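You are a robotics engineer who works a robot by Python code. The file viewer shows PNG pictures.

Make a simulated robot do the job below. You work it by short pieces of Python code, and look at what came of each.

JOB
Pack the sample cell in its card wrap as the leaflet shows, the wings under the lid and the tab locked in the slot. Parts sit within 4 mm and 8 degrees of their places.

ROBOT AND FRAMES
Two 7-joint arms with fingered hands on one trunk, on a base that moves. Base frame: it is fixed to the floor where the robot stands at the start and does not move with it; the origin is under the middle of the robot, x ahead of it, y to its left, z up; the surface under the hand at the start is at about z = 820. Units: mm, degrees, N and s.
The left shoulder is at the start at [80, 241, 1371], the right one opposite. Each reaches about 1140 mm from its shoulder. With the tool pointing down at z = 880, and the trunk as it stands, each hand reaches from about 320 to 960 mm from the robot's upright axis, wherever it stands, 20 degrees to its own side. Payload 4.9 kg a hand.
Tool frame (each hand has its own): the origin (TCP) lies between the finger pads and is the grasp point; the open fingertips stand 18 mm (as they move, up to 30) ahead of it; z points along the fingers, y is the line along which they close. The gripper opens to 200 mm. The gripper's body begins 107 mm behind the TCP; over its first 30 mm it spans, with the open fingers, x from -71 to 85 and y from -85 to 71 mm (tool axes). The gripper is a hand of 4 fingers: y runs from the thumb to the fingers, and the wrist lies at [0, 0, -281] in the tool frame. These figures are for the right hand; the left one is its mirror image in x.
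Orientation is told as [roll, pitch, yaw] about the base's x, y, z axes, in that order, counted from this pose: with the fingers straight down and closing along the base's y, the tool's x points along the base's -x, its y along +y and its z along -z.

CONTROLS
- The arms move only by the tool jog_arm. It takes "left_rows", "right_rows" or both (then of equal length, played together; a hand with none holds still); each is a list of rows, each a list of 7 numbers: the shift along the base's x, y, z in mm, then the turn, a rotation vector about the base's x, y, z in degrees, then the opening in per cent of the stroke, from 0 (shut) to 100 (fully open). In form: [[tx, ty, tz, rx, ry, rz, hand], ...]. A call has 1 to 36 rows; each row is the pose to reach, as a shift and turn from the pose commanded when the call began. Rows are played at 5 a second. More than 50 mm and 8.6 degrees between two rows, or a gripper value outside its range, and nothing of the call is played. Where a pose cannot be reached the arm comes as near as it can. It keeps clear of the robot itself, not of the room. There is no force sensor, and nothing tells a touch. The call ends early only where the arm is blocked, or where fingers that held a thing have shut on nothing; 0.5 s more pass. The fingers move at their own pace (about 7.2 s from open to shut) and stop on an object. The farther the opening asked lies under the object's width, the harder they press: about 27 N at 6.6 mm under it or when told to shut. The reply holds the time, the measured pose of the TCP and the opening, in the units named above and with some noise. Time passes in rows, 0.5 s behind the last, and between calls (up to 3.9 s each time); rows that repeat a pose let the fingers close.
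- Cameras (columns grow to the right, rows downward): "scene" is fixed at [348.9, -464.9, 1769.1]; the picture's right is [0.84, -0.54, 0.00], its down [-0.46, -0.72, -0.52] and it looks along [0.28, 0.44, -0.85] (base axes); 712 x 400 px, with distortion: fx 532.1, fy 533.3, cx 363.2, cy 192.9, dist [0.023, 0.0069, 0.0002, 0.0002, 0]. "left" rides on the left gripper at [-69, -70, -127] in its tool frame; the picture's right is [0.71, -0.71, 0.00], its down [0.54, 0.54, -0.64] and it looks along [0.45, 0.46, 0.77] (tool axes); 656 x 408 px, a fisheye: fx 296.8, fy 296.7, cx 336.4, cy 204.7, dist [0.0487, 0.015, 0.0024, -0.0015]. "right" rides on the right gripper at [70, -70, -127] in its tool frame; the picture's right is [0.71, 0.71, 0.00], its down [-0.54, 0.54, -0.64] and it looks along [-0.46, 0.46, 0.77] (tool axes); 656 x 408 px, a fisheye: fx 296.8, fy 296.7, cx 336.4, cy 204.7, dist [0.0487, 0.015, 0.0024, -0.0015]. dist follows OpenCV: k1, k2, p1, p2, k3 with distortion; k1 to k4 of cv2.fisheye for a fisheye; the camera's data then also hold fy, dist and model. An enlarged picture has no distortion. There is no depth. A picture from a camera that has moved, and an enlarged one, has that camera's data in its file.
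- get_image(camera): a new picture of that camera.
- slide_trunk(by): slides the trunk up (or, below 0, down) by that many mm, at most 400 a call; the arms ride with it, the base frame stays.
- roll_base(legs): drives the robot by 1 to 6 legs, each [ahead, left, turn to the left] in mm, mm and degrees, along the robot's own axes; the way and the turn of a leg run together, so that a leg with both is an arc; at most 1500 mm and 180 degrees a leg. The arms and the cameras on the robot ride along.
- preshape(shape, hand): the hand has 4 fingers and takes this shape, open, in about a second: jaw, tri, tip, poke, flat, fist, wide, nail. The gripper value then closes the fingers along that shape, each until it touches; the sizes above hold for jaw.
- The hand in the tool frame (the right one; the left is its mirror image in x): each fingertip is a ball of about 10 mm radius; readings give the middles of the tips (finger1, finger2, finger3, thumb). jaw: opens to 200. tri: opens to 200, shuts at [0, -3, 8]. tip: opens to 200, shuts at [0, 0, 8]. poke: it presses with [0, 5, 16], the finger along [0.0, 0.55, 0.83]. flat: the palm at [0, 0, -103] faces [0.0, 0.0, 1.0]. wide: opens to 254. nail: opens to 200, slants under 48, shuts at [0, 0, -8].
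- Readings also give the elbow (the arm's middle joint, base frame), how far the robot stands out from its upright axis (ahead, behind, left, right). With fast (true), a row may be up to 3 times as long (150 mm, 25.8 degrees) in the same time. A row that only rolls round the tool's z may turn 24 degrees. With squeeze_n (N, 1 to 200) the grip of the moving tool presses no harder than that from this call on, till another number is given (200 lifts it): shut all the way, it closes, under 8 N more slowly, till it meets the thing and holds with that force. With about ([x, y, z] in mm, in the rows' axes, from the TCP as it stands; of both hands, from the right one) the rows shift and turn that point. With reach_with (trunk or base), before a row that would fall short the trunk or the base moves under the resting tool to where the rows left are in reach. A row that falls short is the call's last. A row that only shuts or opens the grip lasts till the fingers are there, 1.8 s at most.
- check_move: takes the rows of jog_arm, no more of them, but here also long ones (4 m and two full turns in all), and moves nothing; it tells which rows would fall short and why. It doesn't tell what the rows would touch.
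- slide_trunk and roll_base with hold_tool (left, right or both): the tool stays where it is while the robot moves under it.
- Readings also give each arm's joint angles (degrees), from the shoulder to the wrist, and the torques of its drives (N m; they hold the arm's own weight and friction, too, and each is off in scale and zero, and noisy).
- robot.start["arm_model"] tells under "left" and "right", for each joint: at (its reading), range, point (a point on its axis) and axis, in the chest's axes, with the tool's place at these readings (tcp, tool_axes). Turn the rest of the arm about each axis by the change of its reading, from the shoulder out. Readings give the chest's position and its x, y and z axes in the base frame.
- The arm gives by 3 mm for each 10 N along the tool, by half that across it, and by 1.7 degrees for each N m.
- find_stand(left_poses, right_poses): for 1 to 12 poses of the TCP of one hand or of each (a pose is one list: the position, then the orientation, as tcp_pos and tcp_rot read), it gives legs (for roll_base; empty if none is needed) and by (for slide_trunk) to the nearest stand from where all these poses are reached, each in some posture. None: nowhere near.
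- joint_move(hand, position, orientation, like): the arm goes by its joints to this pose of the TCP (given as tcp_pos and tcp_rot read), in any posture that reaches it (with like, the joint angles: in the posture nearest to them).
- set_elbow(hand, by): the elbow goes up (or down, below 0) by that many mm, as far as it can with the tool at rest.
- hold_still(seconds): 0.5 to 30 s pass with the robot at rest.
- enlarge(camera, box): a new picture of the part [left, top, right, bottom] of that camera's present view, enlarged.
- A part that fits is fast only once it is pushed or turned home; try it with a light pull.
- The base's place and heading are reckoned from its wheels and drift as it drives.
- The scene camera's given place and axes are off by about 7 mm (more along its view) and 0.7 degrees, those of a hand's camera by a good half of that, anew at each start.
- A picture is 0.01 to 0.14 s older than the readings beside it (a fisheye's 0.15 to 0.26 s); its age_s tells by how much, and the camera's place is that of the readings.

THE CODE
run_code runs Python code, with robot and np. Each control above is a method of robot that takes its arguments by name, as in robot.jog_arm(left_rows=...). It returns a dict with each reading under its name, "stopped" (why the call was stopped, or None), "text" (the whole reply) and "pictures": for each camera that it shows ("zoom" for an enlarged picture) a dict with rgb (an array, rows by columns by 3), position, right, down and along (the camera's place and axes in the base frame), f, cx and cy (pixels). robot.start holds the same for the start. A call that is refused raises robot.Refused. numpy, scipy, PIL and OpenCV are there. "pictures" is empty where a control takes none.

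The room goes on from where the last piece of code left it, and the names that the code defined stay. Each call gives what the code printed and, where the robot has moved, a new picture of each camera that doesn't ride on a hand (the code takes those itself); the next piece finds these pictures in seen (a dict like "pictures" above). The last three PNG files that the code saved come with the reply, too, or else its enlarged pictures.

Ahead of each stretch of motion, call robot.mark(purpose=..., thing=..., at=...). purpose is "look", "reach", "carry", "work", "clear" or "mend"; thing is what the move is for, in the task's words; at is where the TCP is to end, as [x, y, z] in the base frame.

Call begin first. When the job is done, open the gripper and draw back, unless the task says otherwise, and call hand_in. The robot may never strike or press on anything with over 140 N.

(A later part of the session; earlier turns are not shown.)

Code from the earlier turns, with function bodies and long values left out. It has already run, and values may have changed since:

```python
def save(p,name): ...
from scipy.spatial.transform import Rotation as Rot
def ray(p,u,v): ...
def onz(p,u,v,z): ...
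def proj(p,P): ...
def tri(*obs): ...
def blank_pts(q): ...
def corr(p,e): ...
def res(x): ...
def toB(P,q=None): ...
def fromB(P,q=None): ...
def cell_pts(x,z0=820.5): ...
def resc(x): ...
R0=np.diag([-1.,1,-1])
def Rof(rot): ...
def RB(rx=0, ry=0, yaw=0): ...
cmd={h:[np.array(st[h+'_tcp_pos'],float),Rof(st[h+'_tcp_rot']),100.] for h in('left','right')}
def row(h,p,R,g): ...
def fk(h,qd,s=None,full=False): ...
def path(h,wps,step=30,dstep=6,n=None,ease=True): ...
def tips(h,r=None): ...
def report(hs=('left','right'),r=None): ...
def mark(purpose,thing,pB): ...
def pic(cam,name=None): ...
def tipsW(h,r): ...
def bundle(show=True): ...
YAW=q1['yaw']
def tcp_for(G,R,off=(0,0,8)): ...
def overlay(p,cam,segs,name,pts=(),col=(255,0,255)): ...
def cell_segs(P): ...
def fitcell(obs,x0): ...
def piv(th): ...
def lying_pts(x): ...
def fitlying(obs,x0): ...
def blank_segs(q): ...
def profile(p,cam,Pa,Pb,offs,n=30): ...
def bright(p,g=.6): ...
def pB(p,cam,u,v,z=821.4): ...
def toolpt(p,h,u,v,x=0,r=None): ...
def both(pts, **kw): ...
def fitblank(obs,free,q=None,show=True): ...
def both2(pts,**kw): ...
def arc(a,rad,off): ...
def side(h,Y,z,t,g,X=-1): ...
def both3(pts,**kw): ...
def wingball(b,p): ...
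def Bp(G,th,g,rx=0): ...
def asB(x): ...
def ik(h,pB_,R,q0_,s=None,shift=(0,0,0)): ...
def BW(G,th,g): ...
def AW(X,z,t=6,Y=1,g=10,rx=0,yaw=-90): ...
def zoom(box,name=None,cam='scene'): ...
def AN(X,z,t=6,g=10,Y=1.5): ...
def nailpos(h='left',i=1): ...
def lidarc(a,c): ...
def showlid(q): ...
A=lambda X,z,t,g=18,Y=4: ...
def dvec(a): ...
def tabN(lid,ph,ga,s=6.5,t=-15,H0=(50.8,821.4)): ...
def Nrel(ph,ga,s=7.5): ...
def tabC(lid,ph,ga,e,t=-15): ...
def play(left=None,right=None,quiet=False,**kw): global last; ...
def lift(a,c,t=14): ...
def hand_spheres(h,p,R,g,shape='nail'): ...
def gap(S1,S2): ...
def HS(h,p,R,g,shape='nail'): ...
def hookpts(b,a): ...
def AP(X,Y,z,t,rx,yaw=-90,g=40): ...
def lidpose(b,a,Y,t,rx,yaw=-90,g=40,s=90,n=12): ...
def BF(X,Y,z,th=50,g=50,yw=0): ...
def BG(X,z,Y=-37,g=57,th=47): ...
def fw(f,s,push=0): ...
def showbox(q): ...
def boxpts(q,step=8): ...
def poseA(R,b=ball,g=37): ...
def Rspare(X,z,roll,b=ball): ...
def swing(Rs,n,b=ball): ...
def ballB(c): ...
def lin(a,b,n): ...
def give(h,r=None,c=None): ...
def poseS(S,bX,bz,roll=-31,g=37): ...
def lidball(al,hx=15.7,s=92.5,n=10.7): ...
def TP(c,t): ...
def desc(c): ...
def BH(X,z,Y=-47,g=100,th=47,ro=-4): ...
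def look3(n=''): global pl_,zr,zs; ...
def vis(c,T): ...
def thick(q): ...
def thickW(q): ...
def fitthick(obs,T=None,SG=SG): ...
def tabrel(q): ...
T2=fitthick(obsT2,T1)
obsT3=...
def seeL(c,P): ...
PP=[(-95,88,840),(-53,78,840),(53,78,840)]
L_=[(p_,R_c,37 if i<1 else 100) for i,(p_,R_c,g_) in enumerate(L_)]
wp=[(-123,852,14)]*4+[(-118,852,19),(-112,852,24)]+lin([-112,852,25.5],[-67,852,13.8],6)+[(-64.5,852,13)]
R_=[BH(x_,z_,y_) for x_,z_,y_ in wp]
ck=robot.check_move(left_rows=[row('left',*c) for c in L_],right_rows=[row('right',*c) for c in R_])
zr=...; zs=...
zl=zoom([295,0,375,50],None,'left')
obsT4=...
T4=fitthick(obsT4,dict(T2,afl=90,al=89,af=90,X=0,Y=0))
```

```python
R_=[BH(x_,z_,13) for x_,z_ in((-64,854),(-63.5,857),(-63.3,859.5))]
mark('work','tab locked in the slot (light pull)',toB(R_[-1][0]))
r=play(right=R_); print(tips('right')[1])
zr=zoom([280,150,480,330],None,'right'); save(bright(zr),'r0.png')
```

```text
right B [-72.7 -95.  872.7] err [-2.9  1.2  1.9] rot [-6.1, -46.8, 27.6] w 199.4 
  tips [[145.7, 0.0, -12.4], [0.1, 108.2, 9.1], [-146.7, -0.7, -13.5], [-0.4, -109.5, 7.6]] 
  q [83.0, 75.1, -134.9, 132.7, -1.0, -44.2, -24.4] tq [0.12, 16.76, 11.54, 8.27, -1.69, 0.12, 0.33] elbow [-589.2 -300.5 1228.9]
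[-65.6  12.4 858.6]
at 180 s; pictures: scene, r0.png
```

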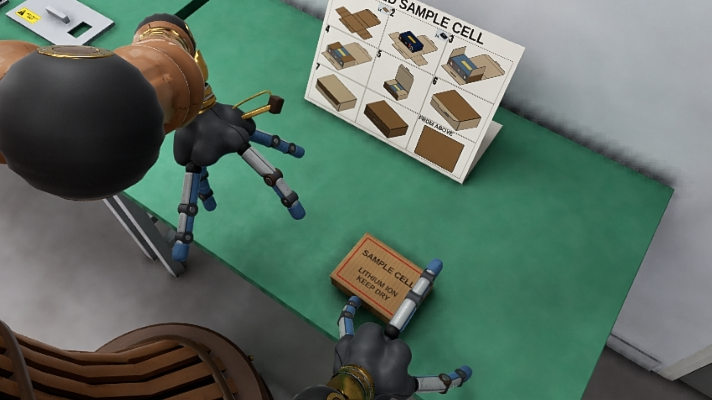

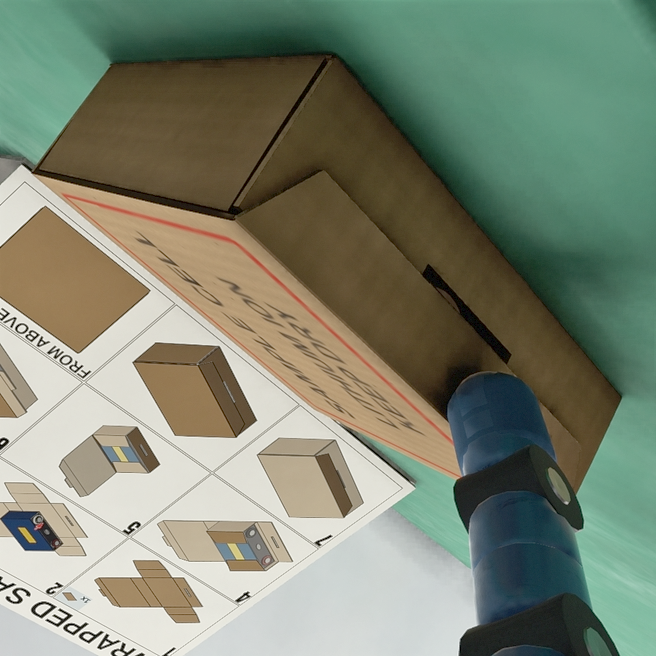

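```python
R_=path('right',[((-88,-100,880),None,100),((-115,-185,960),RB(-4,-38),100)],n=8)
ck=robot.check_move(right_rows=[row('right',*c) for c in R_]); print(ck['text'][:200])
print([TP(c,[146,0,-13]).round().tolist() for c in R_])
if 'every row is in reach' in ck['text']:
    mark('clear','packed card wrap',toB(R_[-1][0]))
    r=play(right=R_); print(tips('right'))
    pr_=pic('right'); save(bright(pr_),'r0.png')
    zs=zoom([305,220,465,345],'s.png','scene')
```

```text
every row is in reach
right fingertips at the last pose, as now bent (base frame): [[437.0, -415.0, 882.0], [514.0, -263.0, 948.0], [645.0, -318.0, 1063.0], [595.0, -464.0, 963.0]]
[[-189.0, -103.0, 778.0], [-200.0, -110.0, 789.0], [-207.0, -124.0, 805.0], [-214.0, -139.0, 823.0], [-222.0, -154.0, 840.0], [-229.0, -168.0, 857.0], [-234.0, -179.0, 871.0], [-238.0, -187.0, 880.0]]
right B [-116.9 -183.1  963.1] err [-1.9  1.9  3.1] rot [-4.8, -38.1, 25.2] w 199.4 
  tips [[145.7, 0.0, -12.4], [-0.2, 110.6, 8.3], [-146.7, -0.7, -13.5], [-0.4, -109.5, 7.6]] 
  q [82.8, 100.1, -128.5, 137.2, 21.3, -34.8, -22.6] tq [0.34, 21.78, 9.91, 2.79, -0.92, -0.09, -0.25] elbow [-591.9 -318.5 1421.7]
[[-239.1 -185.8  882.9]
 [-109.2  -73.3  949.4]
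 [  -9.8 -179.5 1064.3]
 [-114.2 -292.9  964.6]]
at 182 s; pictures: scene, r0.png, s.png
```

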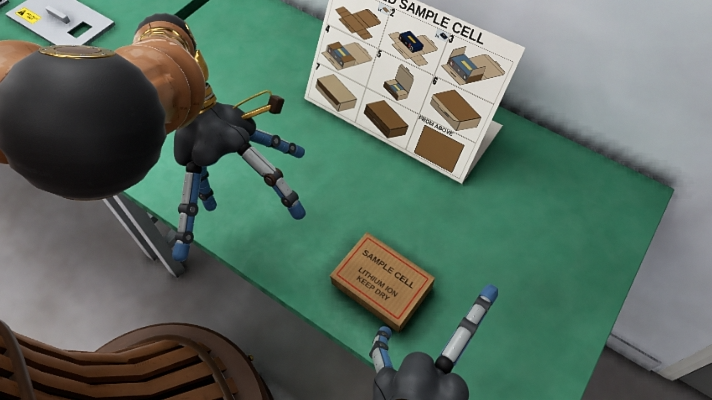

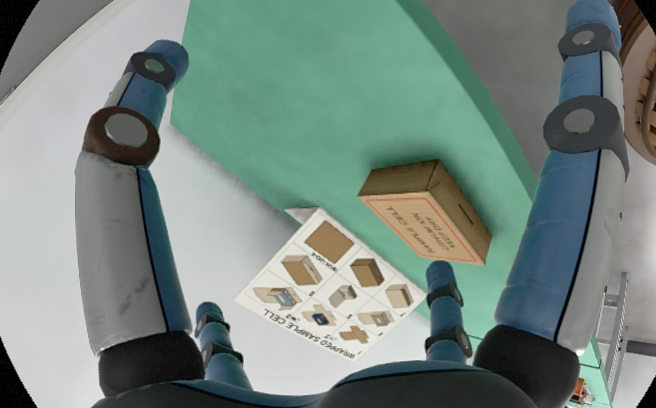

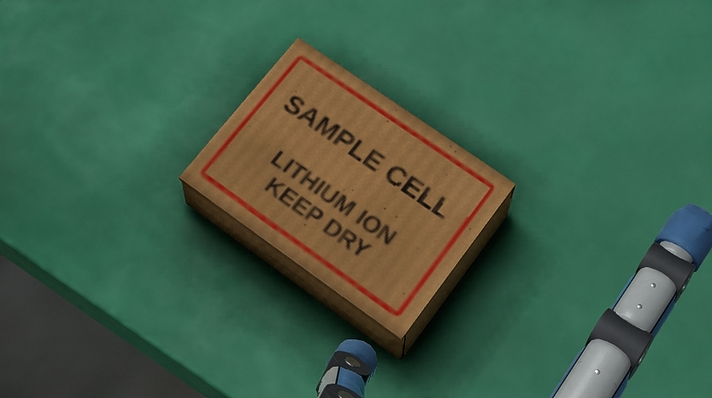

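```python
zr=zoom([350,145,505,280],None,'right'); save(bright(zr),'r.png')
T5=fitthick([('scene',zs,dict(P0Lo=(179,178),L0Lo=(299,38),L0Ro=(516,185),P0Ro=(402,338)),2)],T4,dict(X=8,Y=8,yaw=5))
```

```text
{'X': 1.6, 'Y': -2.0, 'Z': 821.0, 'yaw': -3.0, 'rx': -0.5, 'ry': 0.1, 't': 1.6, 'D': 107.7, 'W': 155.0, 'Hf': 40.8, 'sl0': 17.6, 'sl1': 22.9, 'slW': 43.7, 'Hs': 41.2, 'Ds': 103.9, 'Hb': 43.6, 'Ll': 110.3, 'Lf': 21.4, 'Lt': 9.2, 'fW': 132.5, 'tW0': 38.5, 'tW1': 34.1, 'af': 86.9, 'ab': 90.6, 'al': 89.5, 'afl': 86.2, 'at': 60.7, 'asR': 93.0, 'asL': 93.0}
res [ 0.4 -0.6 -0.6  0.4 -0.1  0.1  0.1  0.2]
at 182 s; pictures: r.png
```

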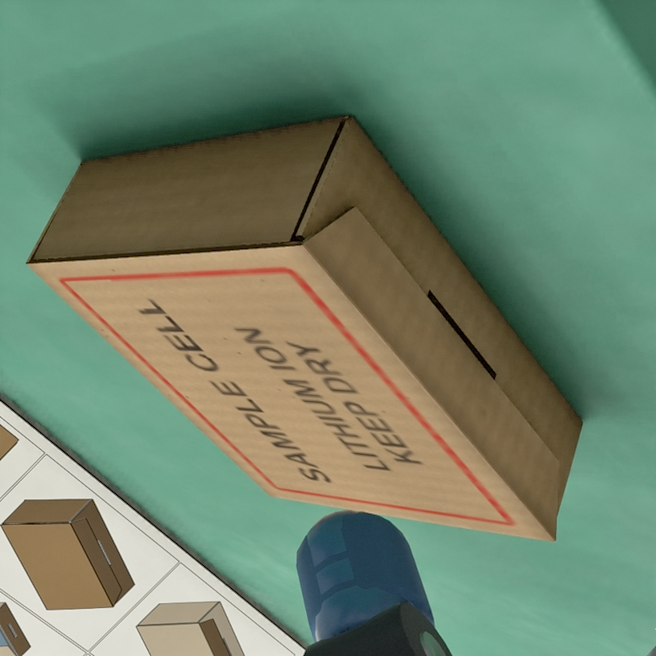

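Request:
hand_in()

```text
Handed in.
```

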